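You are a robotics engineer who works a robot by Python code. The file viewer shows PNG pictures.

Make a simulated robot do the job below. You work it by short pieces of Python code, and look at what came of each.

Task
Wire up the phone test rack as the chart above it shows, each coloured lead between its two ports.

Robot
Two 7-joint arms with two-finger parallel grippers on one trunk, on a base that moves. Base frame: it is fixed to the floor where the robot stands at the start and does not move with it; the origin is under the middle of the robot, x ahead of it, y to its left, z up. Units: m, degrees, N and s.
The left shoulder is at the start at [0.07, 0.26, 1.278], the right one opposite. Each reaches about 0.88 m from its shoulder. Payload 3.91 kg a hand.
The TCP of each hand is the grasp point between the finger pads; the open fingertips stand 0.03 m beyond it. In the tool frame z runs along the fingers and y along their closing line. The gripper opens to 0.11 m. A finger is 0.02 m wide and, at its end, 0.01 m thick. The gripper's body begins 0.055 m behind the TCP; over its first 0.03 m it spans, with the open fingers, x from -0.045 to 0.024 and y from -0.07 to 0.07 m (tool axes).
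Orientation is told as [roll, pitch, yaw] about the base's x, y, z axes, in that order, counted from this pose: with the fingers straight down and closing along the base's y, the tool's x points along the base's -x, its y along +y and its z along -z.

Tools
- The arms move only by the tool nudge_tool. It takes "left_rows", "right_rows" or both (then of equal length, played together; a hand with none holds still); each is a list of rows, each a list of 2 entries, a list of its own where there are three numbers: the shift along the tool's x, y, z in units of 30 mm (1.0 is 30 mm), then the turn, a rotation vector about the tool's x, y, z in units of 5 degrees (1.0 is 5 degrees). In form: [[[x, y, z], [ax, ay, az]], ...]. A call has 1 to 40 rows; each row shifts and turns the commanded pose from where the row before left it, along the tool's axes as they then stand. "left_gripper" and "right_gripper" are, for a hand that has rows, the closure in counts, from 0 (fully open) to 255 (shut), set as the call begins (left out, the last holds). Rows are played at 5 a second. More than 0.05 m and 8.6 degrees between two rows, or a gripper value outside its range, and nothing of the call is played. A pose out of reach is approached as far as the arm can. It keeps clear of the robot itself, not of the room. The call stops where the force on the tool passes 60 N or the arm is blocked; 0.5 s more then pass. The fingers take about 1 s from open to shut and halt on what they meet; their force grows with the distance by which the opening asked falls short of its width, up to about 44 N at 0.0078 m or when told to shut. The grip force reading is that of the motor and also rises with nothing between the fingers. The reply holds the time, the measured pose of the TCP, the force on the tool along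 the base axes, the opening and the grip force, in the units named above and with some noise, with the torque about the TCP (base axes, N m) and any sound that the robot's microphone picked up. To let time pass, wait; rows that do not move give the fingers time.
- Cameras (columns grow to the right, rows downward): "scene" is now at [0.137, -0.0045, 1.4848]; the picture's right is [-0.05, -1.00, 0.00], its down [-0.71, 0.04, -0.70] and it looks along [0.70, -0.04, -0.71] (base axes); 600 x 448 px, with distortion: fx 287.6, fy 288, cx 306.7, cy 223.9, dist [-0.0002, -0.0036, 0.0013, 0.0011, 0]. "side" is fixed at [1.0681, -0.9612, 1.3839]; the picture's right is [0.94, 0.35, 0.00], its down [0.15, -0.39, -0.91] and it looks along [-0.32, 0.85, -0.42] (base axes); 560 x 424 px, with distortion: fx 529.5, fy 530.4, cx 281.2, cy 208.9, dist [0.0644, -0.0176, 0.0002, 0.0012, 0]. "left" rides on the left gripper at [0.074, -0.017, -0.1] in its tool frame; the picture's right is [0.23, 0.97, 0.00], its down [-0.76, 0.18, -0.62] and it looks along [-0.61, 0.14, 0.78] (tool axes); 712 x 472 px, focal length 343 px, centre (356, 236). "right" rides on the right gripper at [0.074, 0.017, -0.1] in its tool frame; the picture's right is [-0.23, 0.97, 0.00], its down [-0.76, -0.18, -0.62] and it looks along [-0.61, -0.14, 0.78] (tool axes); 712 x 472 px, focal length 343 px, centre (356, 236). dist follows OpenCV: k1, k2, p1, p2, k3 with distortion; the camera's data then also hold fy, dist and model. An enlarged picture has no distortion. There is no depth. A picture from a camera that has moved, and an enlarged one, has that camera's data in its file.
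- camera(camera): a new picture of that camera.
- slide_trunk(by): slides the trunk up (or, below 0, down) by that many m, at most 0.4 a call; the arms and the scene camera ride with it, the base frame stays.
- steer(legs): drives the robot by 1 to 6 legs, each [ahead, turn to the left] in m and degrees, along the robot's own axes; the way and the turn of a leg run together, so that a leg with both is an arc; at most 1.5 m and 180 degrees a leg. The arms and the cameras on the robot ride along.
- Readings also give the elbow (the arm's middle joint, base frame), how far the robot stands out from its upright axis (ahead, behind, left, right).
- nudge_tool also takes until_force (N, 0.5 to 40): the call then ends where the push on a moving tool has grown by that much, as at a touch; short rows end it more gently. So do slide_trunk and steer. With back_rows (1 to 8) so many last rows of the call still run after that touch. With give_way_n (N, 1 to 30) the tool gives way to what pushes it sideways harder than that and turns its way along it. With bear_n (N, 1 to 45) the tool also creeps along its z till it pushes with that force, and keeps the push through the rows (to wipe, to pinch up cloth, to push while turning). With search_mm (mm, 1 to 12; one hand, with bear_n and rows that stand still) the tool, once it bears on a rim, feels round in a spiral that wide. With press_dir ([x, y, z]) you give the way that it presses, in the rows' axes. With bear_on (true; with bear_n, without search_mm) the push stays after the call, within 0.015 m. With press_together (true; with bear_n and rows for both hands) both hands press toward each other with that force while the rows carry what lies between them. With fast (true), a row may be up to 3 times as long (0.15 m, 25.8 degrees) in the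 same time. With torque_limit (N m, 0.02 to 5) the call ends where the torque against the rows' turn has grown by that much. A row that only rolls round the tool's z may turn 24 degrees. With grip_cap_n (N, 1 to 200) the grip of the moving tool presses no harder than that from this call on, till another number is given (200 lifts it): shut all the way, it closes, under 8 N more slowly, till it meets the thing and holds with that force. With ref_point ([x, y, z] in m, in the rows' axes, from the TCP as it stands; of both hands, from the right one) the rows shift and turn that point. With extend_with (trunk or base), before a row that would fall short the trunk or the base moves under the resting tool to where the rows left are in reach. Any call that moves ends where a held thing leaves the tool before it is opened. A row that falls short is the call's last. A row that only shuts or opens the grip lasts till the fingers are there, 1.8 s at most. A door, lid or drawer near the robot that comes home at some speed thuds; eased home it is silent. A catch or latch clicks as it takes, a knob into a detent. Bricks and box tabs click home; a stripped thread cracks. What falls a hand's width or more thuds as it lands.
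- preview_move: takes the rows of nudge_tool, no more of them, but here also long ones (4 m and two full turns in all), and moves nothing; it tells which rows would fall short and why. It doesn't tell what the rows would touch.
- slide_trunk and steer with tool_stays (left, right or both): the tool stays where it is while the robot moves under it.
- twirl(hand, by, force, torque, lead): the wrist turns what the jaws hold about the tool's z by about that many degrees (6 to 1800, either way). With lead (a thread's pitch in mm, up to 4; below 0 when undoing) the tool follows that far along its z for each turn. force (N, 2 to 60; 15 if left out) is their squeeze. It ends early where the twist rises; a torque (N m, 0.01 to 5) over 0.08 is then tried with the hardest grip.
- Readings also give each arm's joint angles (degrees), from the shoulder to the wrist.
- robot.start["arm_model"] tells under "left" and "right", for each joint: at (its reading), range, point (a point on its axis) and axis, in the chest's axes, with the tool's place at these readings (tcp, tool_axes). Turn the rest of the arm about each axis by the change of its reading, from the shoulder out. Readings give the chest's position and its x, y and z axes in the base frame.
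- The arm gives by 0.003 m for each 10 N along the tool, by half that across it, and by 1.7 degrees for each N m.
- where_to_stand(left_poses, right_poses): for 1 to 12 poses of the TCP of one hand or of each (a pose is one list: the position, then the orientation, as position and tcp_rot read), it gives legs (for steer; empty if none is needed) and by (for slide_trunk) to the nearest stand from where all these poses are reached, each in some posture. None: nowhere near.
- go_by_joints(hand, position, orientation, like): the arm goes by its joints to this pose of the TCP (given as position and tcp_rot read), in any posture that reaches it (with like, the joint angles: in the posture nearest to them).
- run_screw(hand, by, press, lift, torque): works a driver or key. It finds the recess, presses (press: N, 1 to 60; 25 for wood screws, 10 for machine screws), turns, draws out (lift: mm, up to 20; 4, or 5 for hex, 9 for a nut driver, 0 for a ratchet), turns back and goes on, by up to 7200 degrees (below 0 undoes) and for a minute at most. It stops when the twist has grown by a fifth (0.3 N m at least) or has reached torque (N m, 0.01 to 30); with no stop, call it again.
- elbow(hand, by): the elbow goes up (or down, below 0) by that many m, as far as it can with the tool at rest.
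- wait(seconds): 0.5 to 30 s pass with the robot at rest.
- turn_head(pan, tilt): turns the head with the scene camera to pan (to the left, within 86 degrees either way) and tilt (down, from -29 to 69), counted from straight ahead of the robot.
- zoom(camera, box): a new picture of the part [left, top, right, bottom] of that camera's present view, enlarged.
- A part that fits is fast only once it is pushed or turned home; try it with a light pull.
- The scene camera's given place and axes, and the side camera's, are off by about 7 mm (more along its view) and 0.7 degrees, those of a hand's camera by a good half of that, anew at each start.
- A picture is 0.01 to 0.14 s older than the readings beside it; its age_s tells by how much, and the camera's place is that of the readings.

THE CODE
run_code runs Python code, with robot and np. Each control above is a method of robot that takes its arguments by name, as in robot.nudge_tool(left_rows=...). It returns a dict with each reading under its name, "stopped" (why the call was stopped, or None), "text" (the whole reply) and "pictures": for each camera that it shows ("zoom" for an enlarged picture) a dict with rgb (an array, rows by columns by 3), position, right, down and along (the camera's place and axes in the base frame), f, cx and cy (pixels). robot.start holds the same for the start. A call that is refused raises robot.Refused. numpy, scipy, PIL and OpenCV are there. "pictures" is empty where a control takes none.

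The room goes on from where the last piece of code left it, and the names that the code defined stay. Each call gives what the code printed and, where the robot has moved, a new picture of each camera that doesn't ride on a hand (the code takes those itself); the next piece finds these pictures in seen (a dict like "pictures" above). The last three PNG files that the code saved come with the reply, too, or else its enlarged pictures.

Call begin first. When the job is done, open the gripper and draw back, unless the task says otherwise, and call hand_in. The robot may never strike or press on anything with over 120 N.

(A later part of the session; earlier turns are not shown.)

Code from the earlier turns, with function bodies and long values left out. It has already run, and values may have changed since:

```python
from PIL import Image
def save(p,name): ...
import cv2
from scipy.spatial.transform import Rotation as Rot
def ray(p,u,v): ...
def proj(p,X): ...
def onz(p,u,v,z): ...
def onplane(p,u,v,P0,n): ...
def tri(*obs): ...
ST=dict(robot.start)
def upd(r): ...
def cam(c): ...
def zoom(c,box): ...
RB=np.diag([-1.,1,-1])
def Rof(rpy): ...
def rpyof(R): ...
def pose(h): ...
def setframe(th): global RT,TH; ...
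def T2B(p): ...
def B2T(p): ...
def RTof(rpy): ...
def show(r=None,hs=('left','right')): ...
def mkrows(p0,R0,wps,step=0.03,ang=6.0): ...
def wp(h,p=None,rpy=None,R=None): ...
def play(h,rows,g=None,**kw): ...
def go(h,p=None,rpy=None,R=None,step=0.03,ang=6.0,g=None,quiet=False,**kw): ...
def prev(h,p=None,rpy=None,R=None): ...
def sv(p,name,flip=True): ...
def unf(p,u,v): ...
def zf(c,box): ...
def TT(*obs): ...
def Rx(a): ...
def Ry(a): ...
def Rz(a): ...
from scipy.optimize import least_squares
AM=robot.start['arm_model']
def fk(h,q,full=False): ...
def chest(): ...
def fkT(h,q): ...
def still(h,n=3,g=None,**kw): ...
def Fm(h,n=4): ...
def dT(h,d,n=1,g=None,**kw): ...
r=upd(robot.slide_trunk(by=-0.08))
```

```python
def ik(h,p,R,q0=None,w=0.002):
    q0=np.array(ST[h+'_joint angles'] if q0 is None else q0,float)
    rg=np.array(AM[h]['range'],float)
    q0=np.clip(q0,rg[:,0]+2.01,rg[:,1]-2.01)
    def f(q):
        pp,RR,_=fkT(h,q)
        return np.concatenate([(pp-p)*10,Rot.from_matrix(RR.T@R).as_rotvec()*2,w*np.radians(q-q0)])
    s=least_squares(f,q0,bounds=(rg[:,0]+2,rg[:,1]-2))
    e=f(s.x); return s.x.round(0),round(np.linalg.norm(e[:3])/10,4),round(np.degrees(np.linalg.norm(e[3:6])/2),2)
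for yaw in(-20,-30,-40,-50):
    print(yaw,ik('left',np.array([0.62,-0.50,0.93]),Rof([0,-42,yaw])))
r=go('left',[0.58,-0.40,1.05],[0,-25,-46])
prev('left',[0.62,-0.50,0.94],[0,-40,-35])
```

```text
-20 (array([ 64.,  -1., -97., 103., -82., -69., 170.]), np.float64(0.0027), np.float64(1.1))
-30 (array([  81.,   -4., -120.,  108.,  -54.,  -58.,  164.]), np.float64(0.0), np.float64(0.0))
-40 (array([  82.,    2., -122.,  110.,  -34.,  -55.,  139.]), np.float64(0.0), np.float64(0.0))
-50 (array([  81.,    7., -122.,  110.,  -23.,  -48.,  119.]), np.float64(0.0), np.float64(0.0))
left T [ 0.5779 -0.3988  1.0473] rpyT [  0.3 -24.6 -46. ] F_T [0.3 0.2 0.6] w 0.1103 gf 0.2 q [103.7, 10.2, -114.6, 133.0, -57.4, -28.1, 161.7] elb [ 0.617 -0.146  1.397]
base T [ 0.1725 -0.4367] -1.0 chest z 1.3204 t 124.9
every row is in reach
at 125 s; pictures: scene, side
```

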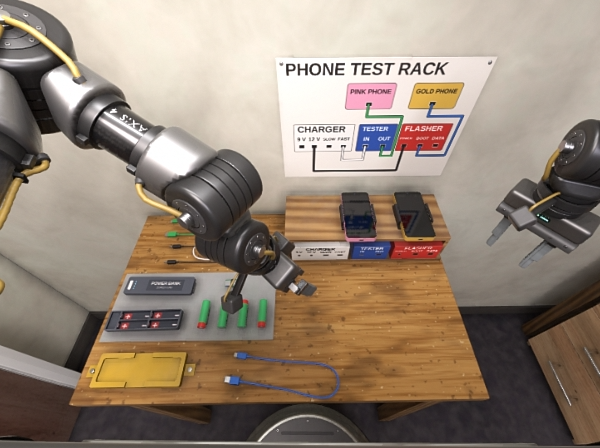

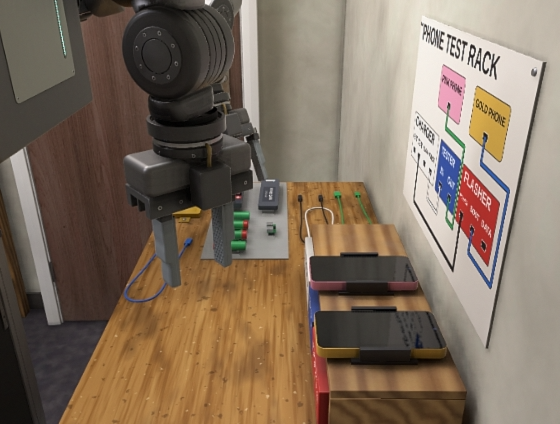

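```python
r=go('left',[0.61,-0.52,0.925],[0,-45,-33])
V1=cam('left'); sv(V1,'a.png')
```

```text
left T [ 0.6114 -0.5212  0.927 ] rpyT [ -0.4 -44.9 -32.8] F_T [ 0.6 -0.7  0.6] w 0.1103 gf 0.0 q [74.5, -1.3, -113.5, 107.9, -51.0, -64.3, 151.3] elb [ 0.606 -0.219  1.204]
base T [ 0.1725 -0.4367] -1.0 chest z 1.3168 t 126.5
at 127 s; pictures: scene, side, a.png
```

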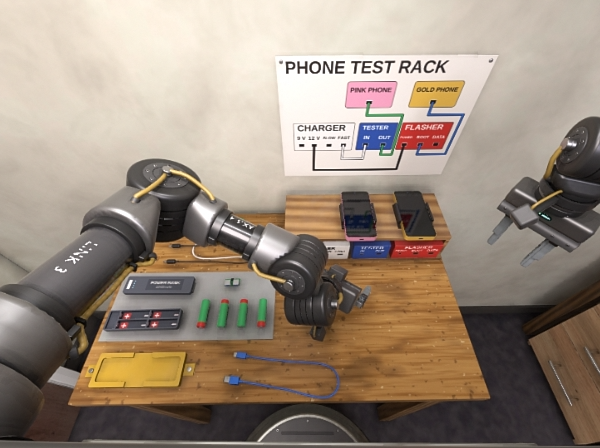

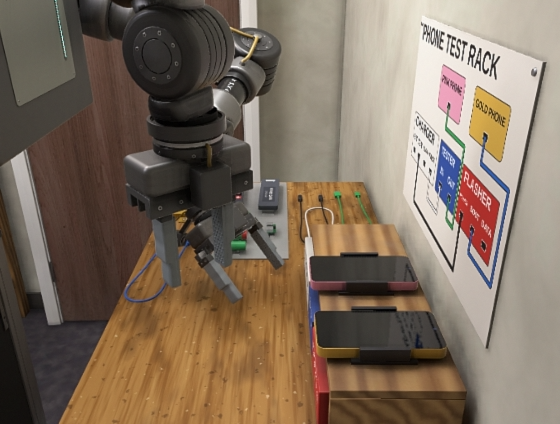

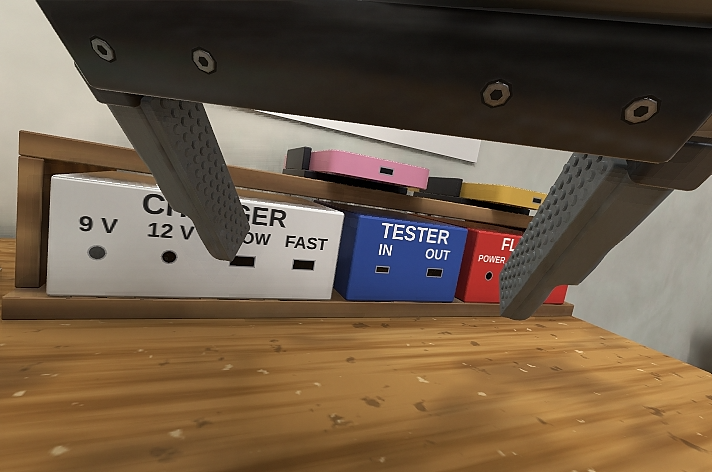

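```python
def zc(c,u,v,k=6,flip=True):
    W,H={'left':(712,472),'right':(712,472),'scene':(600,448),'side':(560,424)}[c]
    if flip and c in('left','right'): u,v=W-1-u,H-1-v
    w,h=W/k/2,H/k/2
    u=min(max(u,w),W-w); v=min(max(v,h),H-h)
    return zoom(c,[round(u-w),round(v-h),round(u+w),round(v+h)])
Za=zc('left',275,262); sv(Za,'a.png')
Zb=zc('left',410,268); sv(Zb,'b.png')
Zc=zc('left',386,175); sv(Zc,'c.png')
```

```text
at 127 s; pictures: a.png, b.png, c.png
```

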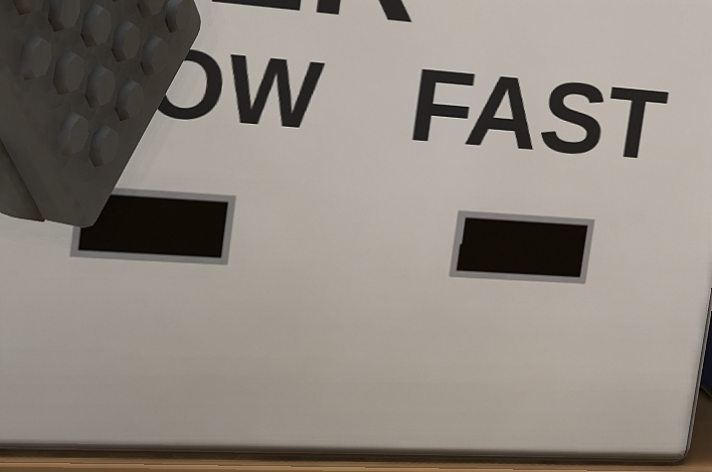

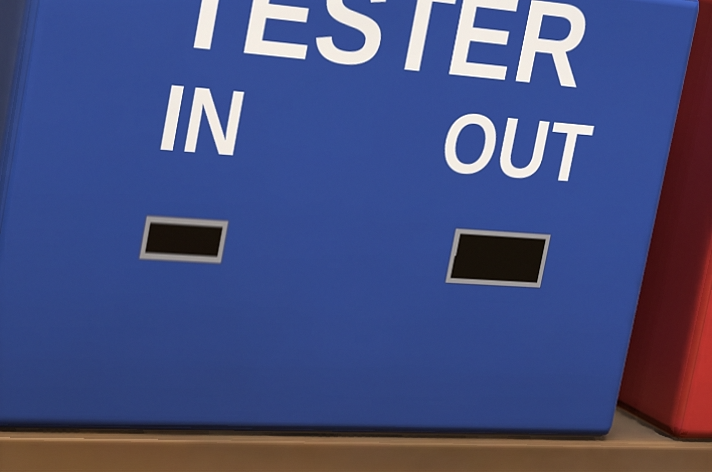

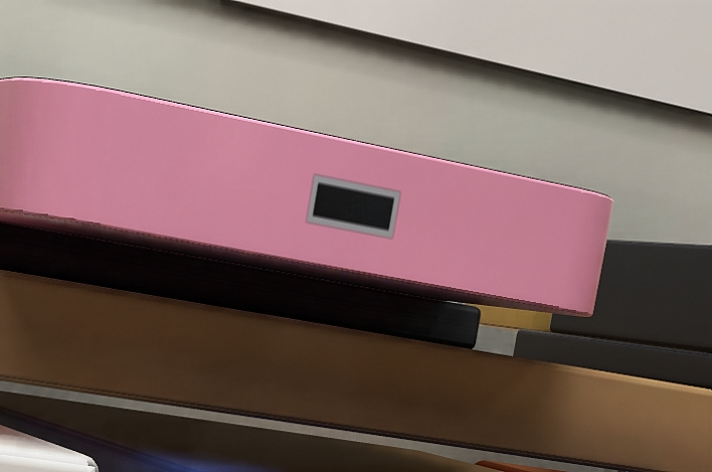

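```python
VIEWS=[]
def view(c):
    p=cam(c); p['hand']=c
    if c in('left','right'):
        p['tcp']=pose(c)
    VIEWS.append(p); return p
V1['hand']='left'; V1['tcp']=pose('left'); VIEWS.append(V1)
r=go('left',[0.58,-0.58,0.96],[0,-35,-45])
V2=view('left'); sv(V2,'a.png')
def RW(psi,tilt):
    # plug axis heading psi (T frame, deg), hand leaning back by tilt, camera on top/ahead
    return Rz(psi)@Ry(-tilt)@Rz(180)@RB
print(RW(0,45))
for w in(-0.46,-0.6,-0.72):
    print(ik('left',np.array([0.66,w,0.91]),RW(0,45),[80,20,-110,110,0,-50,0]))
r=go('left',[0.58,-0.42,1.06],[0,-10,-60])
r=go('left',[0.58,-0.42,1.06],[0,0,-150])
r=go('left',[0.60,-0.47,1.00],R=RW(0,45))
V3=view('left'); sv(V3,'b.png',False)
```

```text
left T [ 0.5773 -0.5812  0.961 ] rpyT [  0.2 -35.3 -45. ] F_T [-1.5  0.7  0.9] w 0.1103 gf 0.1 q [77.5, -9.3, -104.4, 104.1, -64.4, -47.4, 150.8] elb [ 0.6   -0.275  1.23 ]
base T [ 0.1725 -0.4367] -1.0 chest z 1.3168 t 127.6
[[ 0.7071 -0.      0.7071]
 [-0.     -1.      0.    ]
 [ 0.7071 -0.     -0.7071]]
(array([ 41.,   8., -78., 102., -29., -94., -72.]), np.float64(0.0), np.float64(0.0))
(array([ 48., -15., -82.,  74., -43., -89., -54.]), np.float64(0.0), np.float64(0.0))
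(array([ 46., -21., -89.,  65.,  -1., -78., -89.]), np.float64(0.0356), np.float64(9.22))
left T [ 0.5828 -0.4186  1.0589] rpyT [ -0.4 -10.1 -60. ] F_T [-0.4  1.1 -0.3] w 0.1103 gf 0.1 q [99.9, 8.3, -101.9, 120.5, -69.7, -4.6, 142.4] elb [ 0.62  -0.159  1.379]
base T [ 0.1725 -0.4367] -1.0 chest z 1.3181 t 129.5
left T [ 0.5801 -0.4207  1.0588] rpyT [  -0.2    0.2 -150.1] F_T [0.4 0.5 0.3] w 0.1103 gf 0.0 q [105.4, 1.4, -108.6, 114.1, -67.5, 6.8, 52.3] elb [ 0.619 -0.205  1.412]
base T [ 0.1725 -0.4367] -1.0 chest z 1.3209 t 133.2
left T [ 0.5988 -0.4623  1.0107] rpyT [   1.9   37.8 -174.3] F_T [ 0.7 -0.3 -0.7] w 0.1103 gf 0.0 q [101.8, -23.5, -122.0, 116.2, -83.7, -28.6, 60.3] elb [ 0.575 -0.359  1.371]
base T [ 0.1725 -0.4367] -1.0 chest z 1.3186 t 135.3
at 135 s; pictures: scene, side, a.png, b.png
```

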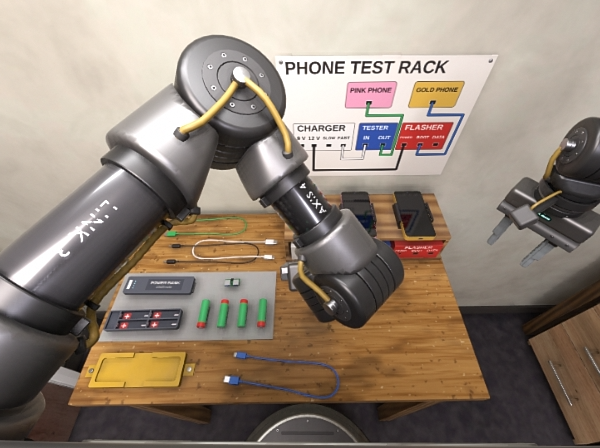

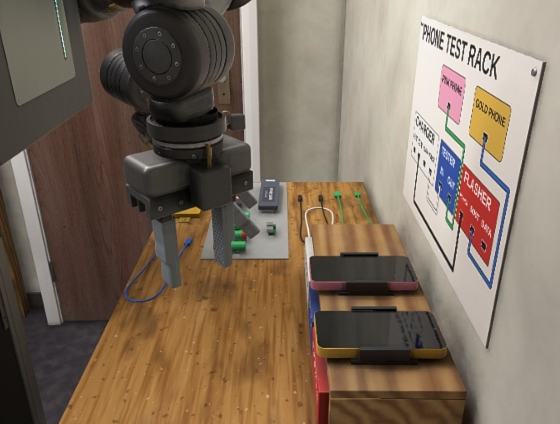

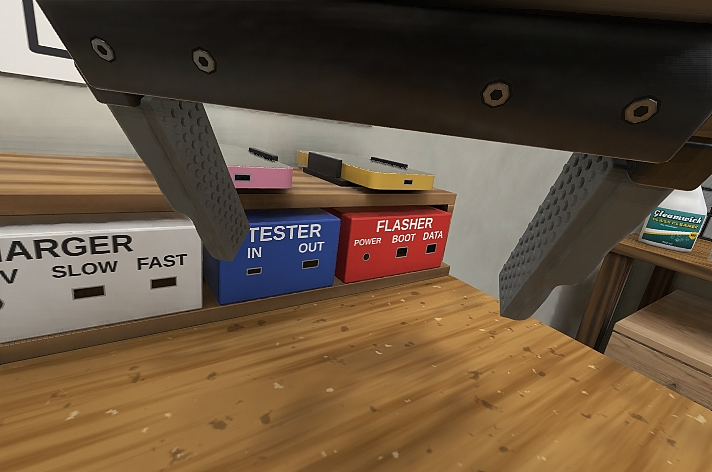

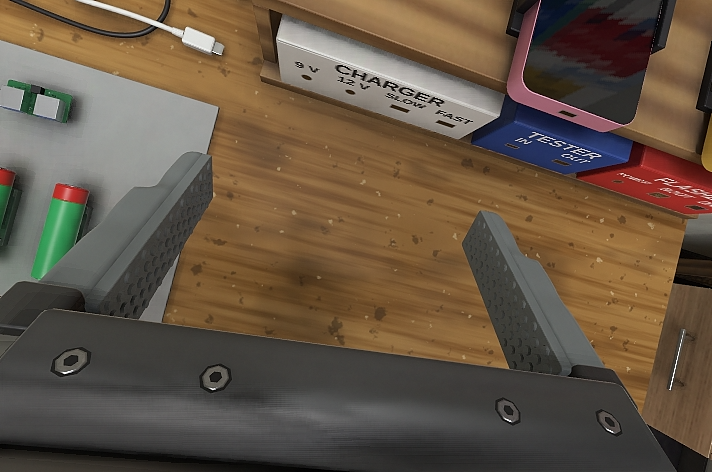

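```python
def fkB(h,q,base):
    bu,bw,cz,hd=base
    p,R,pts=fk(h,q,True); Rc=Rz(hd); c=np.array([bu,bw,cz])
    return c+Rc@p,Rc@R,(c[:,None]+Rc@pts.T).T
def ikm(h,p,R,base,q0):
    rg=np.array(AM[h]['range'],float); mid=rg.mean(1); half=(rg[:,1]-rg[:,0])/2
    def f(q):
        pp,RR,_=fkB(h,q,base)
        m=half-np.abs(q-mid)
        return np.concatenate([(pp-p)*100,Rot.from_matrix(RR.T@R).as_rotvec()*20,0.02*np.exp(-m/15)*5,0.0005*np.radians(q-q0)])
    s=least_squares(f,np.clip(q0,rg[:,0]+1,rg[:,1]-1),bounds=(rg[:,0],rg[:,1]),max_nfev=60)
    e=f(s.x); m=(half-np.abs(s.x-mid)).min()
    return s.x.round(0),round(np.linalg.norm(e[:3])/100,4),round(m),fkB(h,s.x,base)[2][3].round(2)
import time
t=time.time()
for base in [(0.05,-0.35,1.25,0),(0.1,-0.35,1.2,0),(0.1,-0.30,1.3,0)]:
    print(base)
    for w in(-0.46,-0.72):
        print(' R',ikm('right',np.array([0.66,w,0.91]),RW(0,40),base,np.array([60,30,-90,100,-30,-50,0.])))
print(time.time()-t)
```

```text
(0.05, -0.35, 1.25, 0)
 R (array([  90.,   14., -116.,   98.,  -58.,  -43.,   -9.]), np.float64(0.0), 26, array([ 0.49, -0.67,  1.24]))
 R (array([ 74.,  56., -94., 103., -40., -37., -60.]), np.float64(0.0), 41, array([ 0.35, -0.91,  1.18]))
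(0.1, -0.35, 1.2, 0)
 R (array([ 103.,    8., -125.,  113.,  -64.,  -40.,   14.]), np.float64(0.0), 20, array([ 0.54, -0.64,  1.27]))
 R (array([  87.,   61., -103.,  117.,  -48.,  -39.,  -47.]), np.float64(0.0), 27, array([ 0.38, -0.93,  1.18]))
(0.1, -0.3, 1.3, 0)
 R (array([  80.,   24., -113.,  106.,  -56.,  -55.,  -15.]), np.float64(0.0), 28, array([ 0.52, -0.69,  1.23]))
 R (array([ 62.,  65., -92., 105., -26., -37., -73.]), np.float64(0.0), 39, array([ 0.34, -0.89,  1.21]))
2.1276321411132812
at 135 s; pictures: none, as the robot has not moved
```

```python
r=go('left',[0.58,-0.20,1.15],[0,0,-150])
r=upd(robot.steer(legs=[[-0.1,0],[0,-30],[-0.24,0],[0,31],[0.28,0]])); show(r)
```

```text
left T [ 0.5793 -0.1994  1.1481] rpyT [   0.3    0.  -150.2] F_T [-0.4 -0.4 -0.2] w 0.1103 gf 0.0 q [125.4, 36.7, -118.0, 134.0, -66.4, 16.2, 34.7] elb [0.518 0.022 1.493]
base T [ 0.1725 -0.4367] -1.0 chest z 1.3203 t 138.0
left T [ 0.548  -0.0699  1.1502] rpyT [   0.3    0.1 -149.8] F_T [-0.2 -0.6  0.4] w 0.1103 gf 0.1 q [125.2, 36.5, -117.9, 134.0, -66.5, 16.1, 34.8] elb [0.492 0.15  1.493]
right T [ 0.5519 -0.6718  1.122 ] rpyT [  0.2  -0.1 -49.8] F_T [ 0.5 -0.2 -0.3] w 0.0493 gf 0.1 q [130.9, 49.9, -134.9, 128.5, -65.7, 12.7, -149.6] elb [ 0.422 -0.848  1.472]
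base T [ 0.1438 -0.3109] -0.4 chest z 1.3199 t 145.2
at 145 s; pictures: scene, side
```

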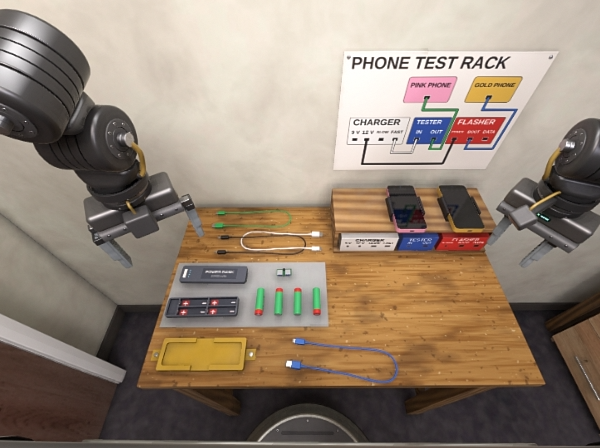

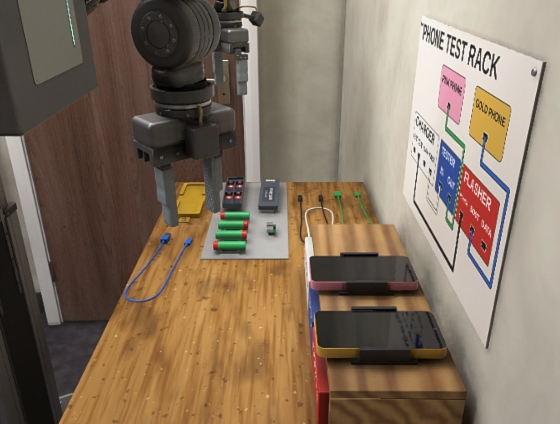

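```python
r=go('right',[0.57,-0.66,1.08],[0,0,-170],g=0)
r=go('right',[0.63,-0.62,0.97],R=RW(0,45))
P=view('right'); sv(P,'a.png',False)
Z=zc('right',356,120,k=3,flip=False); sv(Z,'b.png',False)
```

```text
right T [ 0.5744 -0.6602  1.079 ] rpyT [  -0.1   -0.3 -170.1] F_T [-0.6 -0.7 -0.7] w 0.1098 gf 0.1 q [118.9, 48.8, -128.7, 124.2, -66.6, 6.9, -30.0] elb [ 0.451 -0.842  1.433]
base T [ 0.1437 -0.3109] -0.4 chest z 1.3226 t 149.8
right T [ 0.6293 -0.6197  0.9713] rpyT [   0.5   45.  -179.5] F_T [0.6 0.4 0.4] w 0.1098 gf 0.0 q [82.2, 55.8, -119.9, 129.3, -26.1, -63.7, -50.4] elb [ 0.44  -0.874  1.268]
base T [ 0.1437 -0.3109] -0.4 chest z 1.317 t 152.1
at 152 s; pictures: scene, side, a.png, b.png
```

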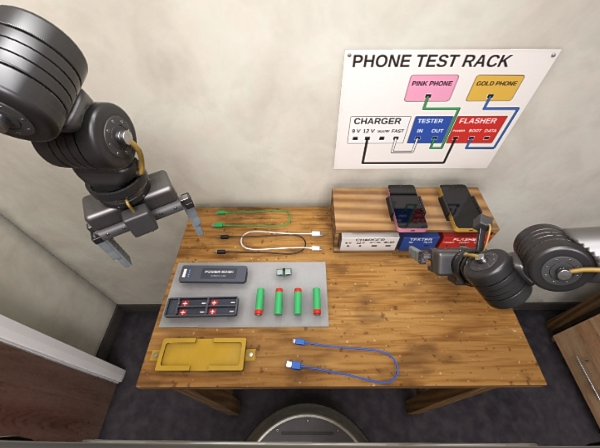

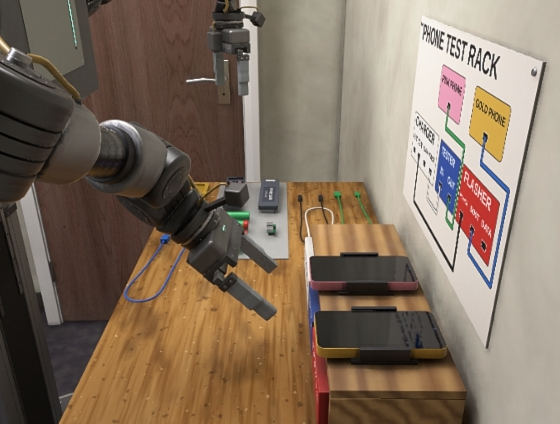

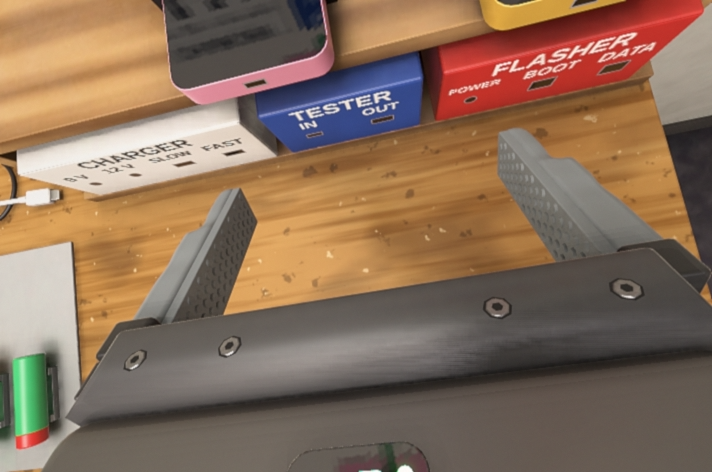

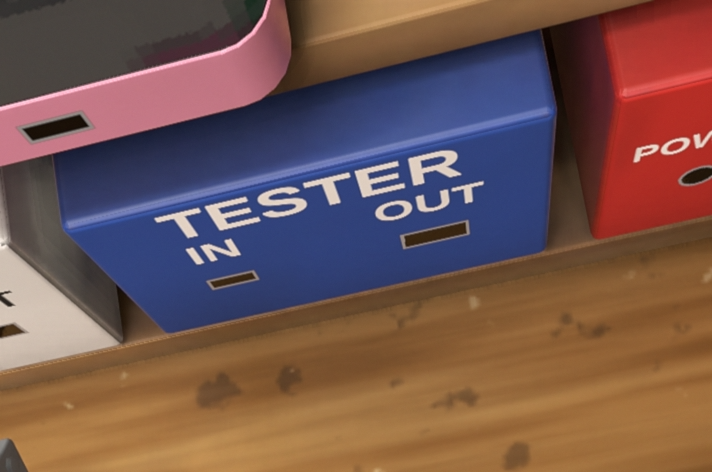

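```python
P4=P
PORT={}
obs={'9V':[unf(V1,97,253),(V3,307,77),(P4,96,184)],
'12V':[unf(V1,169,257),(V3,350,91),(P4,135,174)],
'SLOW':[unf(V2,88,293),(V3,400,109),(P4,184,164)],
'FAST':[unf(V1,303,265),unf(V2,163,283),(V3,446,124),(P4,234,153)],
'IN':[unf(V1,382,270),unf(V2,254,271),(V3,513,145),(P4,315,134)],
'OUT':[unf(V1,434,273),unf(V2,310,264),(V3,562,162),(P4,383,119)],
'POWER':[unf(V1,489,276),unf(V2,366,257),(V3,619,181),(P4,470,99)],
'BOOT':[unf(V2,402,252),(V3,658,195),(P4,541,83)],
'DATA':[unf(V2,431,249),(P4,612,67)],
'PINK':[unf(V1,386,171),unf(V2,242,177),(V3,567,113),(P4,256,83)],
'GOLD':[unf(V2,409,182),(seen['scene'],470,232)]}
for k,o in obs.items():
    X,e=TT(*o); PORT[k]=X; print(k,X,e)
def detect(c,X,k=6,P0=None,rad=0.009):
    P0=P0 or cam(c)
    u,v=proj(P0,T2B(X)); H,W=P0['rgb'].shape[:2]
    if not(8<u<W-8 and 8<v<H-8): return None
    Z=zc(c,u,v,k,flip=False)
    uu,vv=proj(Z,T2B(X)); d=np.linalg.norm(T2B(X)-Z['position']); pr=Z['f']*rad/d
    g=cv2.GaussianBlur(Z['rgb'].astype(np.float32).max(2),(0,0),1.0)
    yy,xx=np.mgrid[:g.shape[0],:g.shape[1]]
    near=(xx-uu)**2+(yy-vv)**2<pr**2
    lo=np.percentile(g[near],2); hi=np.median(g[near&(g>lo+25)]) if (near&(g>lo+25)).any() else lo+50
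    m=(g<lo+0.4*(hi-lo)).astype(np.uint8)
    m=cv2.morphologyEx(m,cv2.MORPH_OPEN,np.ones((3,3),np.uint8))
    n,lab,st,cen=cv2.connectedComponentsWithStats(m)
    best=None
    for i in range(1,n):
        a=st[i,4]; amm=a*(d/Z['f']*1000)**2
        if amm<2.5 or amm>90: continue
        cs,_=cv2.findContours((lab==i).astype(np.uint8),cv2.RETR_EXTERNAL,cv2.CHAIN_APPROX_NONE)
        sol=a/max(1,cv2.contourArea(cv2.convexHull(cs[0])))
        if sol<0.9: continue
        dd=np.hypot(cen[i][0]-uu,cen[i][1]-vv)
        if dd<pr and (best is None or dd<best[0]): best=(dd,cen[i],amm)
    if best is None: return None
    Z['uv']=best[1]; Z['amm']=best[2]
    return Z
OBS=[]
def collect(c,names=None,name='a.png'):
    P0=cam(c); tiles=[]; vid=len(set(o['vid'] for o in OBS))+1000*len(OBS)
    for k in (names or PORT):
        Z=detect(c,PORT[k],P0=P0)
        if Z is None: continue
        u,v=Z['uv']
        o=dict(c=c,k=k,vid=vid,xy=np.array([(u-Z['cx'])/Z['f'],(v-Z['cy'])/Z['f']]),pos=B2T(Z['position']),Rc=RT.T@np.array([Z['right'],Z['down'],Z['along']]).T)
        OBS.append(o)
        im=np.ascontiguousarray(Z['rgb']).copy(); cv2.drawMarker(im,(int(u),int(v)),(0,255,0),cv2.MARKER_CROSS,20,1)
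        t=cv2.getRectSubPix(im,(200,140),(float(u),float(v))); cv2.putText(t,k,(3,14),0,0.5,(255,255,0),1); tiles.append(t)
    return tiles
def mosaic(tiles,name,n=6):
    if not tiles: return
    tiles=list(tiles)
    while len(tiles)%n: tiles.append(np.zeros_like(tiles[0]))
    Image.fromarray(np.vstack([np.hstack(tiles[i:i+n]) for i in range(0,len(tiles),n)])).save(name)
t=time.time(); T=collect('right'); print(time.time()-t); mosaic(T,'a.png')
```

```text
9V [ 0.7024 -0.4242  0.8887] [0.0048, 0.007, 0.0069]
12V [ 0.7031 -0.456   0.8888] [0.0049, 0.0075, 0.0068]
SLOW [ 0.7029 -0.4942  0.8891] [0.0056, 0.0076, 0.0064]
FAST [ 0.702  -0.5312  0.892 ] [0.0024, 0.0039, 0.008, 0.0071]
IN [ 0.7024 -0.5881  0.8926] [0.0017, 0.0036, 0.0078, 0.0059]
OUT [ 0.7016 -0.6322  0.8935] [0.0012, 0.0033, 0.0077, 0.0053]
POWER [ 0.7004 -0.685   0.895 ] [0.001, 0.0026, 0.007, 0.0045]
BOOT [ 0.6996 -0.7242  0.8958] [0.0031, 0.0072, 0.0046]
DATA [ 0.7022 -0.765   0.8975] [0.0013, 0.0013]
PINK [ 0.7017 -0.5778  0.959 ] [0.0026, 0.0044, 0.0078, 0.0072]
GOLD [ 0.6777 -0.7001  0.9676] [0.0018, 0.0018]
8.426273822784424
at 152 s; pictures: a.png
```

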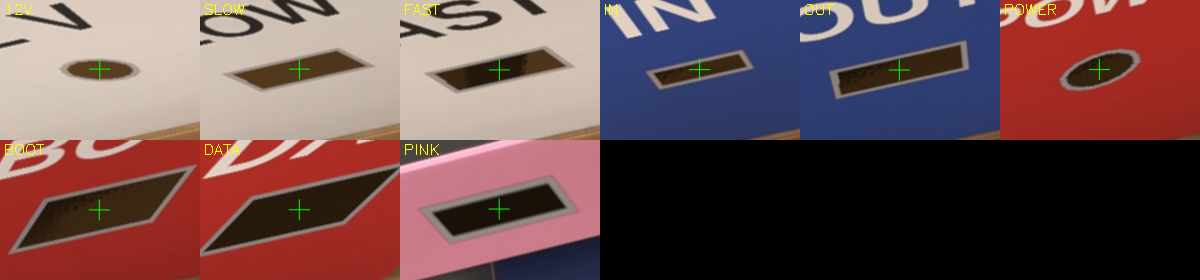

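```python
PORT['GOLD']=np.array([0.70,-0.715,0.959])
T=[]
for p,psi,tl,roll in [([0.62,-0.70,0.98],0,60,0),([0.62,-0.70,0.97],30,55,0),([0.63,-0.52,0.96],0,55,0),([0.63,-0.56,0.97],-20,50,0),([0.645,-0.66,0.915],0,45,0),([0.61,-0.62,0.99],10,70,20)]:
    r=go('right',p,R=RW(psi,tl)@Rz(roll)); still('right',2)
    T+=collect('right')
mosaic(T,'a.png',n=8)
```

```text
right T [ 0.619  -0.7008  0.9797] rpyT [ -0.5  59.8 179.7] F_T [-0.5  0.1  0.6] w 0.1098 gf 0.0 q [52.2, 71.7, -108.7, 126.8, 40.3, -48.7, -116.5] elb [ 0.318 -0.925  1.222]
base T [ 0.1437 -0.3109] -0.4 chest z 1.3189 t 153.2
right T [ 0.6206 -0.7015  0.9705] rpyT [   0.1   55.  -150. ] F_T [-0.2 -0.6 -0.6] w 0.1098 gf 0.1 q [62.7, 79.3, -107.3, 116.7, 6.2, -12.5, -109.4] elb [ 0.295 -0.936  1.265]
base T [ 0.1437 -0.3109] -0.4 chest z 1.3188 t 155.5
right T [ 0.6278 -0.5304  0.9586] rpyT [  -0.6   54.8 -178.3] F_T [-0.2  0.9 -0.2] w 0.1098 gf 0.0 q [35.8, 37.9, -93.0, 126.4, 82.1, -68.8, -171.2] elb [ 0.395 -0.782  1.062]
base T [ 0.1437 -0.3109] -0.4 chest z 1.3205 t 158.7
right T [ 0.6301 -0.5306  0.9581] rpyT [  -0.5   55.  -178.8] F_T [-0.5  1.3  0. ] w 0.1098 gf 0.1 q [35.3, 37.3, -92.4, 126.3, 83.9, -68.7, -173.1] elb [ 0.396 -0.781  1.059]
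base T [ 0.1437 -0.3109] -0.4 chest z 1.3207 t 159.8
right T [ 0.6444 -0.6635  0.9145] rpyT [ -0.5  44.8 179.3] F_T [ 0.4 -0.5 -0.1] w 0.1098 gf 0.1 q [49.8, 63.0, -90.3, 118.0, -8.0, -54.3, -83.1] elb [ 0.36  -0.897  1.19 ]
base T [ 0.1437 -0.3109] -0.4 chest z 1.3189 t 161.9
right T [ 0.6121 -0.6178  0.9909] rpyT [-43.1  62.1 143.4] F_T [ 0.4  0.1 -0.4] w 0.1098 gf 0.0 q [29.6, 61.9, -90.0, 129.4, 54.9, -39.1, -123.8] elb [ 0.309 -0.894  1.142]
base T [ 0.1437 -0.3109] -0.4 chest z 1.3207 t 163.9
at 164 s; pictures: scene, side, a.png
```

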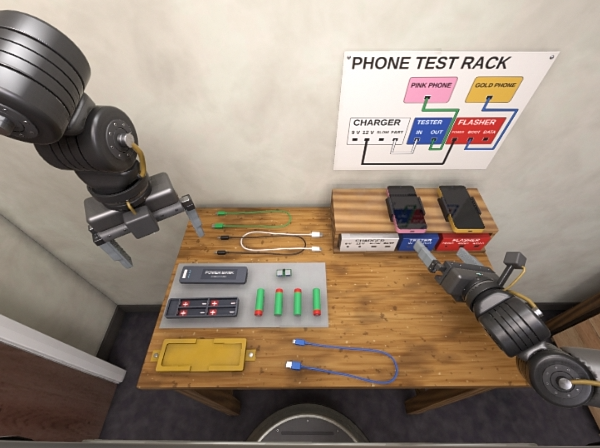

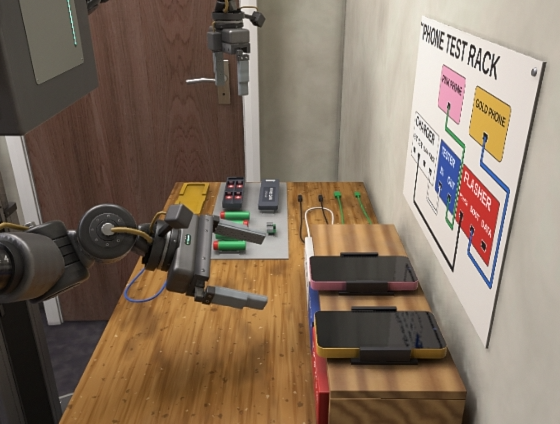

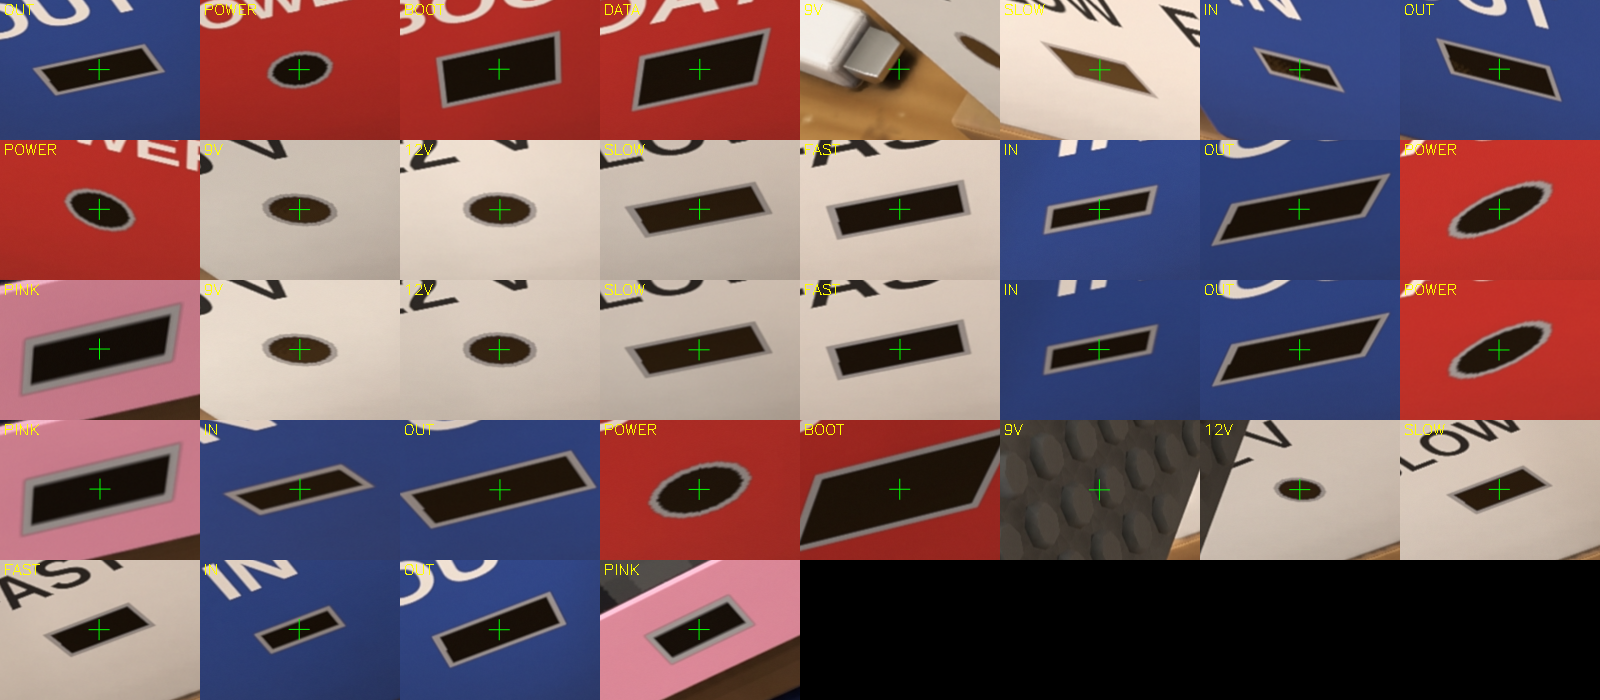

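```python
r=go('right',[0.60,-0.74,1.05],R=RW(0,40))
r=upd(robot.elbow(hand='right',by=0.1)); show(r,['right'])
T=collect('right')
r=go('right',[0.55,-0.85,1.10],R=RW(20,30))
r=go('left',[0.58,-0.25,1.08],[0,0,-70])
for p,rpy in [([0.58,-0.45,0.96],[0,-40,-45]),([0.61,-0.52,0.93],[0,-45,-60]),([0.60,-0.42,0.97],[15,-25,-25]),([0.57,-0.53,1.0],[-10,-30,-40])]:
    r=go('left',p,rpy); still('left',2)
    T+=collect('left')
mosaic(T,'a.png',n=8)
```

```text
right T [ 0.6001 -0.7415  1.0483] rpyT [ -0.1  40.  179.8] F_T [ 0.8 -0.2 -0.3] w 0.1098 gf 0.2 q [71.3, 81.0, -84.4, 132.8, -50.7, -39.2, -53.6] elb [ 0.297 -0.941  1.294]
base T [ 0.1437 -0.3109] -0.4 chest z 1.3207 t 166.3
right T [ 0.6005 -0.7403  1.0485] rpyT [ -0.1  40.  179.9] F_T [-0.2 -0.5 -0.4] w 0.1098 gf 0.0 q [123.1, 75.9, -145.9, 133.2, -36.1, -38.7, -52.5] elb [ 0.317 -0.936  1.352]
base T [ 0.1437 -0.3109] -0.4 chest z 1.3147 t 168.2
right T [ 0.5478 -0.8493  1.103 ] rpyT [  -0.4   29.9 -159.9] F_T [0.4 0.  0.9] w 0.1098 gf 0.1 q [126.5, 97.7, -116.8, 118.2, -70.5, 0.2, -88.9] elb [ 0.201 -0.949  1.293]
base T [ 0.1437 -0.3109] -0.4 chest z 1.317 t 169.7
left T [ 0.581  -0.2518  1.0799] rpyT [  0.1   0.1 -70. ] F_T [-0.  -0.3 -0.3] w 0.1103 gf 0.1 q [110.9, 7.7, -112.0, 114.8, -64.3, 11.1, 126.3] elb [ 0.575 -0.032  1.437]
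base T [ 0.1437 -0.3109] -0.4 chest z 1.3149 t 173.0
left T [ 0.579  -0.4519  0.9614] rpyT [ -0.1 -39.8 -44.8] F_T [ 0.3 -0.7 -0.2] w 0.1103 gf 0.0 q [85.4, -8.9, -114.6, 104.4, -47.5, -46.1, 147.8] elb [ 0.584 -0.141  1.27 ]
base T [ 0.1437 -0.3109] -0.4 chest z 1.3141 t 175.1
left T [ 0.6105 -0.5188  0.9288] rpyT [ -0.2 -45.1 -59.8] F_T [-0.4 -0.6 -0.2] w 0.1103 gf 0.0 q [79.9, -10.6, -120.3, 86.9, -19.9, -32.6, 113.3] elb [ 0.573 -0.15   1.238]
base T [ 0.1437 -0.3109] -0.4 chest z 1.3164 t 176.7
left T [ 0.6035 -0.4339  0.9634] rpyT [ 12.5 -27.3 -30.2] F_T [0.3 0.2 0. ] w 0.1103 gf 0.0 q [82.6, -20.6, -106.4, 85.7, -83.2, -34.8, 172.6] elb [ 0.557 -0.212  1.266]
base T [ 0.1437 -0.3109] -0.4 chest z 1.3196 t 179.3
left T [ 0.5708 -0.5276  1.0024] rpyT [-10.1 -30.1 -40. ] F_T [0.5 0.4 0.1] w 0.1103 gf 0.1 q [82.1, -15.2, -98.9, 88.9, -58.1, -28.5, 144.1] elb [ 0.57  -0.184  1.264]
base T [ 0.1437 -0.3109] -0.4 chest z 1.3195 t 181.5
at 182 s; pictures: scene, side, a.png
```

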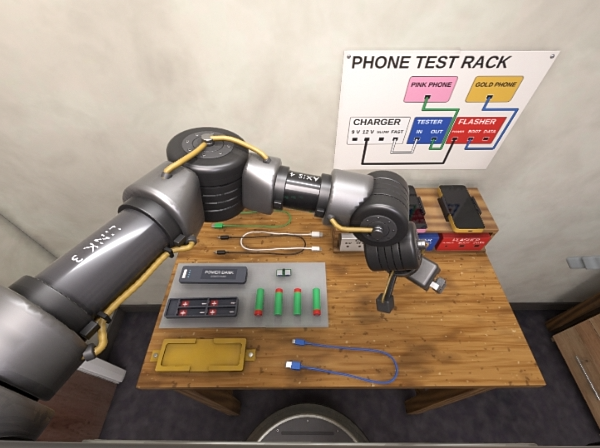

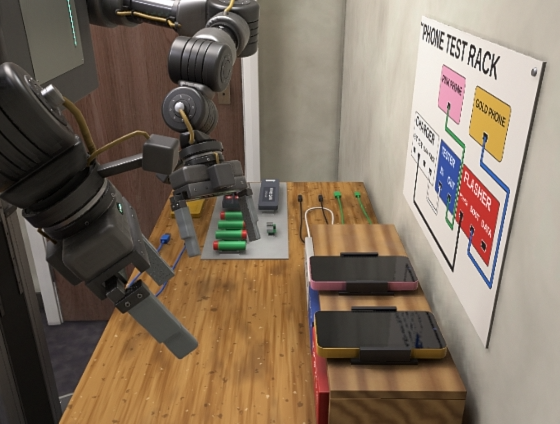

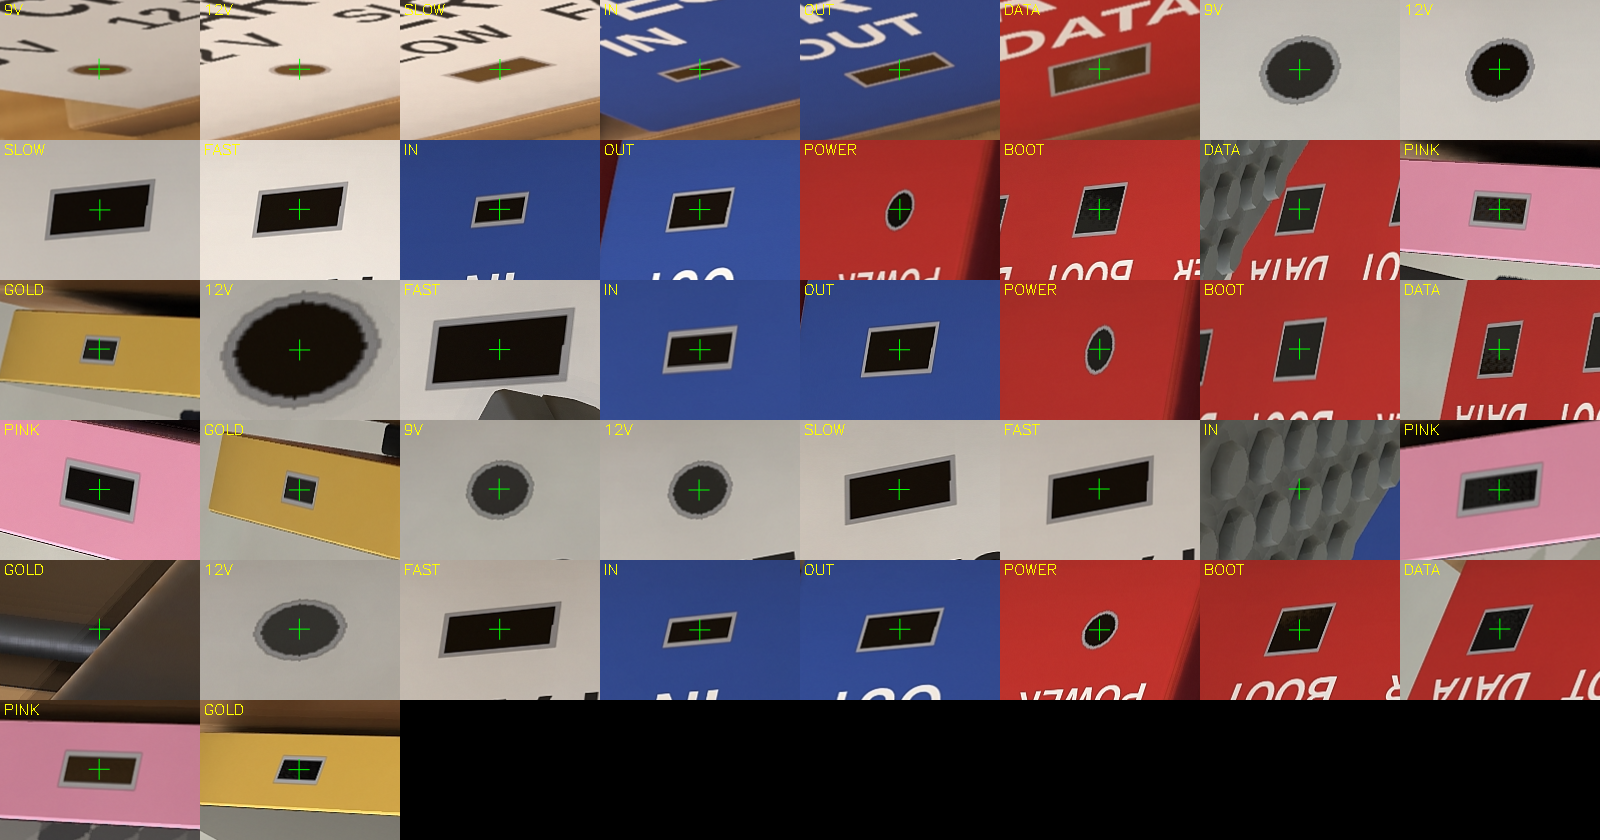

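```python
names=list(PORT)
def solve(obs,sp=0.0005,sr=0.001):
    vids=sorted(set(o['vid'] for o in obs))
    def unpack(x):
        cal={'left':x[0:6],'right':x[6:12]}; P={k:x[12+3*i:15+3*i] for i,k in enumerate(names)}
        n=12+3*len(names); V={v:x[n+6*i:n+6*i+6] for i,v in enumerate(vids)}
        return cal,P,V
    def res(x,raw=False):
        cal,P,V=unpack(x); out=[]
        Rk={c:Rot.from_rotvec(cal[c][3:]).as_matrix() for c in cal}; Rv={v:Rot.from_rotvec(V[v][3:]).as_matrix() for v in V}
        for o in obs:
            c=cal[o['c']]; v=V[o['vid']]
            Rc=o['Rc']@Rk[o['c']]@Rv[o['vid']]; pos=o['pos']+o['Rc']@(c[:3]+v[:3])
            X=Rc.T@(P[o['k']]-pos); out+=list((X[:2]/X[2]-o['xy'])*X[2]/0.0001)
        if raw: return np.array(out).reshape(-1,2)*0.1
        for v in V.values(): out+=list(v[:3]/sp)+list(v[3:]/sr)
        for c in cal.values(): out+=list(c[:3]/0.004)+list(c[3:]/0.007)
        return np.array(out)
    x0=np.concatenate([np.zeros(12)]+[PORT[k] for k in names]+[np.zeros(6*len(vids))])
    s=least_squares(res,x0,loss='soft_l1',f_scale=2,x_scale=0.001)
    return unpack(s.x),res(s.x,True)
(cal,Pp,V),e=solve(OBS)
good=[o for o,x in zip(OBS,e) if np.linalg.norm(x)<0.6]; print(len(OBS),len(good),[(o['c'],o['k']) for o,x in zip(OBS,e) if np.linalg.norm(x)>=0.6])
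(cal,Pp,V),e=solve(good); print('rms mm',np.sqrt((e**2).mean()))
for c in cal: print(c,cal[c][:3]*1000,np.degrees(cal[c][3:]))
for k in Pp: print(k,Pp[k])
for v in V: print(v,V[v][:3]*1000,np.degrees(V[v][3:]))
```

```text
87 80 [('right', '9V'), ('right', 'SLOW'), ('right', '9V'), ('right', '9V'), ('left', 'IN'), ('left', 'PINK'), ('left', 'GOLD')]
rms mm 0.022002834947263215
left [ 2.3424 -5.7162  2.2078] [0.4065 0.0836 0.356 ]
right [-4.863   2.3483 -2.8302] [0.0796 0.1285 0.3022]
9V [ 0.7071 -0.4216  0.8863]
12V [ 0.707  -0.4539  0.8863]
SLOW [ 0.707  -0.4922  0.8861]
FAST [ 0.707  -0.5294  0.886 ]
IN [ 0.7069 -0.5868  0.886 ]
OUT [ 0.7068 -0.6322  0.8859]
POWER [ 0.7066 -0.6875  0.8858]
BOOT [ 0.7066 -0.7299  0.8857]
DATA [ 0.7066 -0.7702  0.8855]
PINK [ 0.7068 -0.5769  0.9535]
GOLD [ 0.7065 -0.7228  0.9532]
0 [-0.2925  0.3184  0.0124] [-0.0238 -0.0726  0.0696]
9001 [0.3573 0.6742 0.0411] [-0.0384  0.0308 -0.0389]
13002 [ 0.232  -0.0409 -0.2197] [ 0.0014  0.0117 -0.0135]
18003 [-0.7117 -0.6905 -0.5166] [ 0.0205 -0.0575  0.0048]
26004 [0.3405 1.0522 0.2865] [-0.0347  0.0414 -0.0099]
34005 [ 0.194  -0.4439 -0.1068] [ 0.0139  0.0174 -0.0326]
38006 [-0.2358 -0.005   0.4132] [ 0.0174  0.0129 -0.0012]
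45007 [-0.0501 -0.6285  0.0273] [0.0451 0.0048 0.0357]
51008 [-0.7166  0.2067  0.02  ] [ 0.0003 -0.0555  0.0255]
62009 [0.13   0.3365 0.3806] [-0.0117  0.025  -0.0022]
71010 [ 0.0582 -0.0306 -0.2262] [ 0.0031 -0.0021  0.0038]
78011 [ 0.477  -0.682  -0.1228] [ 0.0158  0.0303 -0.0201]
at 182 s; pictures: none, as the robot has not moved
```

```python
CAL={c:cal[c].copy() for c in cal}; PORT={k:Pp[k].copy() for k in Pp}
def fix(p,c,v=None):
    q=dict(p); Rc=np.array([p['right'],p['down'],p['along']]).T
    U,_,Vt=np.linalg.svd(Rc); Rc=U@Vt
    k=CAL[c]; pos=np.array(p['position'])+Rc@k[:3]; R=Rc@Rot.from_rotvec(k[3:]).as_matrix()
    if v is not None: pos=pos+Rc@v[:3]; R=R@Rot.from_rotvec(v[3:]).as_matrix()
    q.update(position=pos,right=R[:,0],down=R[:,1],along=R[:,2]); return q
def camf(c): return fix(cam(c),c) if c in CAL else cam(c)
def zat(c,X,k=6):
    P0=camf(c); u,v=proj(P0,T2B(X)); Z=zc(c,u,v,k,flip=False)
    return fix(Z,c) if c in CAL else Z
r=go('left',[0.58,-0.12,1.12],[0,-10,-70])
r=go('right',[0.62,-0.64,0.93],R=RW(0,45),g=205)
def touch(h,dz=0.03,f=2.5,step=0.002):
    n=int(np.ceil(dz/step)); r=dT(h,[0,0,-dz],n,until_force=f); F,M=Fm(h)
    print('touch',r['stopped'] and r['stopped'][:20],B2T(pose(h)[0]),F.round(2),M.round(3)); return r
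r=go('right',[0.62,-0.64,0.895],R=RW(0,45))
touch('right')
Z=zat('side',[0.64,-0.64,0.86],5); save(Z,'a.png')
```

```text
left T [ 0.5764 -0.122   1.1187] rpyT [ -0.1 -10.  -69.4] F_T [ 0.2 -0.2  0.1] w 0.1103 gf 0.1 q [109.6, 37.5, -103.4, 130.3, -69.6, 7.0, 114.5] elb [0.524 0.152 1.419]
base T [ 0.1437 -0.3109] -0.4 chest z 1.3197 t 185.6
right T [ 0.6214 -0.6386  0.9281] rpyT [   0.7   44.9 -179.5] F_T [-0.2  0.2 -0.6] w 0.0216 gf 0.1 q [74.5, 58.6, -124.4, 125.1, 1.4, -62.0, -74.9] elb [ 0.416 -0.88   1.238]
base T [ 0.1437 -0.3109] -0.4 chest z 1.3138 t 188.4
right T [ 0.62   -0.642   0.8951] rpyT [  0.1  45.  180. ] F_T [0.1 0.6 0.6] w 0.0216 gf 0.0 q [65.5, 57.7, -121.7, 119.8, 13.5, -59.0, -85.6] elb [ 0.406 -0.881  1.212]
base T [ 0.1437 -0.3109] -0.4 chest z 1.3191 t 189.2
touch stopped in row 11 (r [ 0.6194 -0.6415  0.8787] [-0.31  0.12  0.61] [-0.009  0.004  0.01 ]
at 193 s; pictures: scene, side, a.png
```

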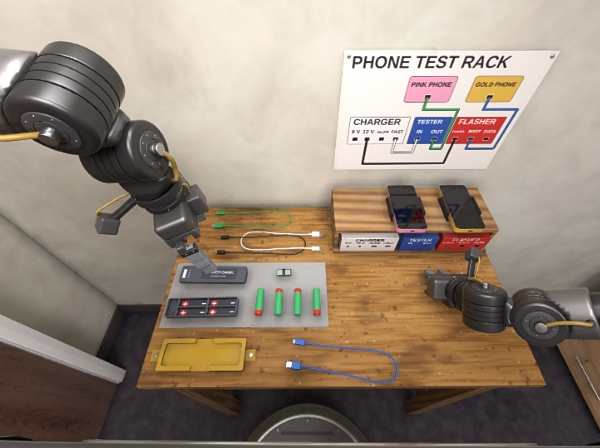

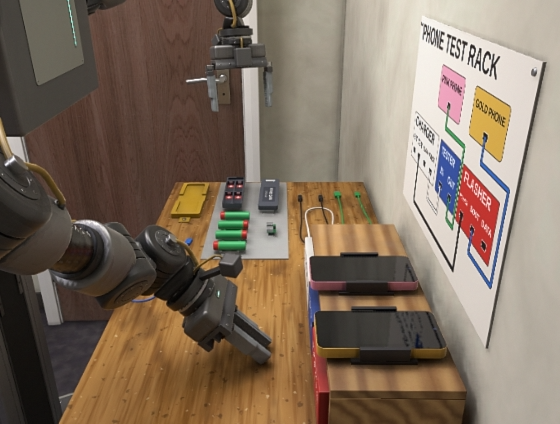

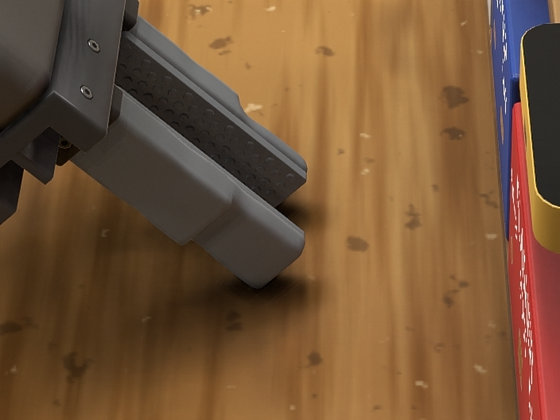

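```python
ZT=0.8503
r=go('right',[0.60,-0.62,0.98],R=RW(0,45))
S=cam('scene')
print(B2T(onz(S,291,365,0.854)),B2T(onz(S,299,342,0.854)))
prev('right',[0.43,-0.32,0.94],R=RW(90,45))
r=go('right',[0.52,-0.45,0.98],R=RW(60,45))
r=go('right',[0.43,-0.32,0.93],R=RW(90,45),g=100)
P=camf('right'); sv(P,'a.png',False)
```

```text
right T [ 0.6009 -0.6201  0.9804] rpyT [ -0.2  45.2 179.9] F_T [ 0.1  1.  -0.2] w 0.0216 gf 0.0 q [83.3, 57.6, -124.4, 134.6, -20.3, -68.0, -53.4] elb [ 0.432 -0.878  1.276]
base T [ 0.1437 -0.3109] -0.4 chest z 1.3213 t 194.3
[ 0.4175 -0.2805  0.854 ] [ 0.4641 -0.2972  0.854 ]
every row is in reach
right T [ 0.5195 -0.4499  0.9806] rpyT [   0.3   44.9 -119.7] F_T [ 0.3  0.2 -0.5] w 0.0216 gf 0.0 q [73.0, 51.7, -114.0, 137.7, -14.5, -38.2, -103.6] elb [ 0.451 -0.852  1.231]
base T [ 0.1437 -0.3109] -0.4 chest z 1.3184 t 196.7
right T [ 0.4297 -0.3206  0.9295] rpyT [ -0.6  45.3 -90.6] F_T [ 0.1  0.4 -0.1] w 0.0673 gf 0.1 q [66.6, 28.4, -116.6, 129.5, -16.8, -32.5, -115.1] elb [ 0.525 -0.731  1.17 ]
base T [ 0.1437 -0.3109] -0.4 chest z 1.3189 t 198.4
at 198 s; pictures: scene, side, a.png
```

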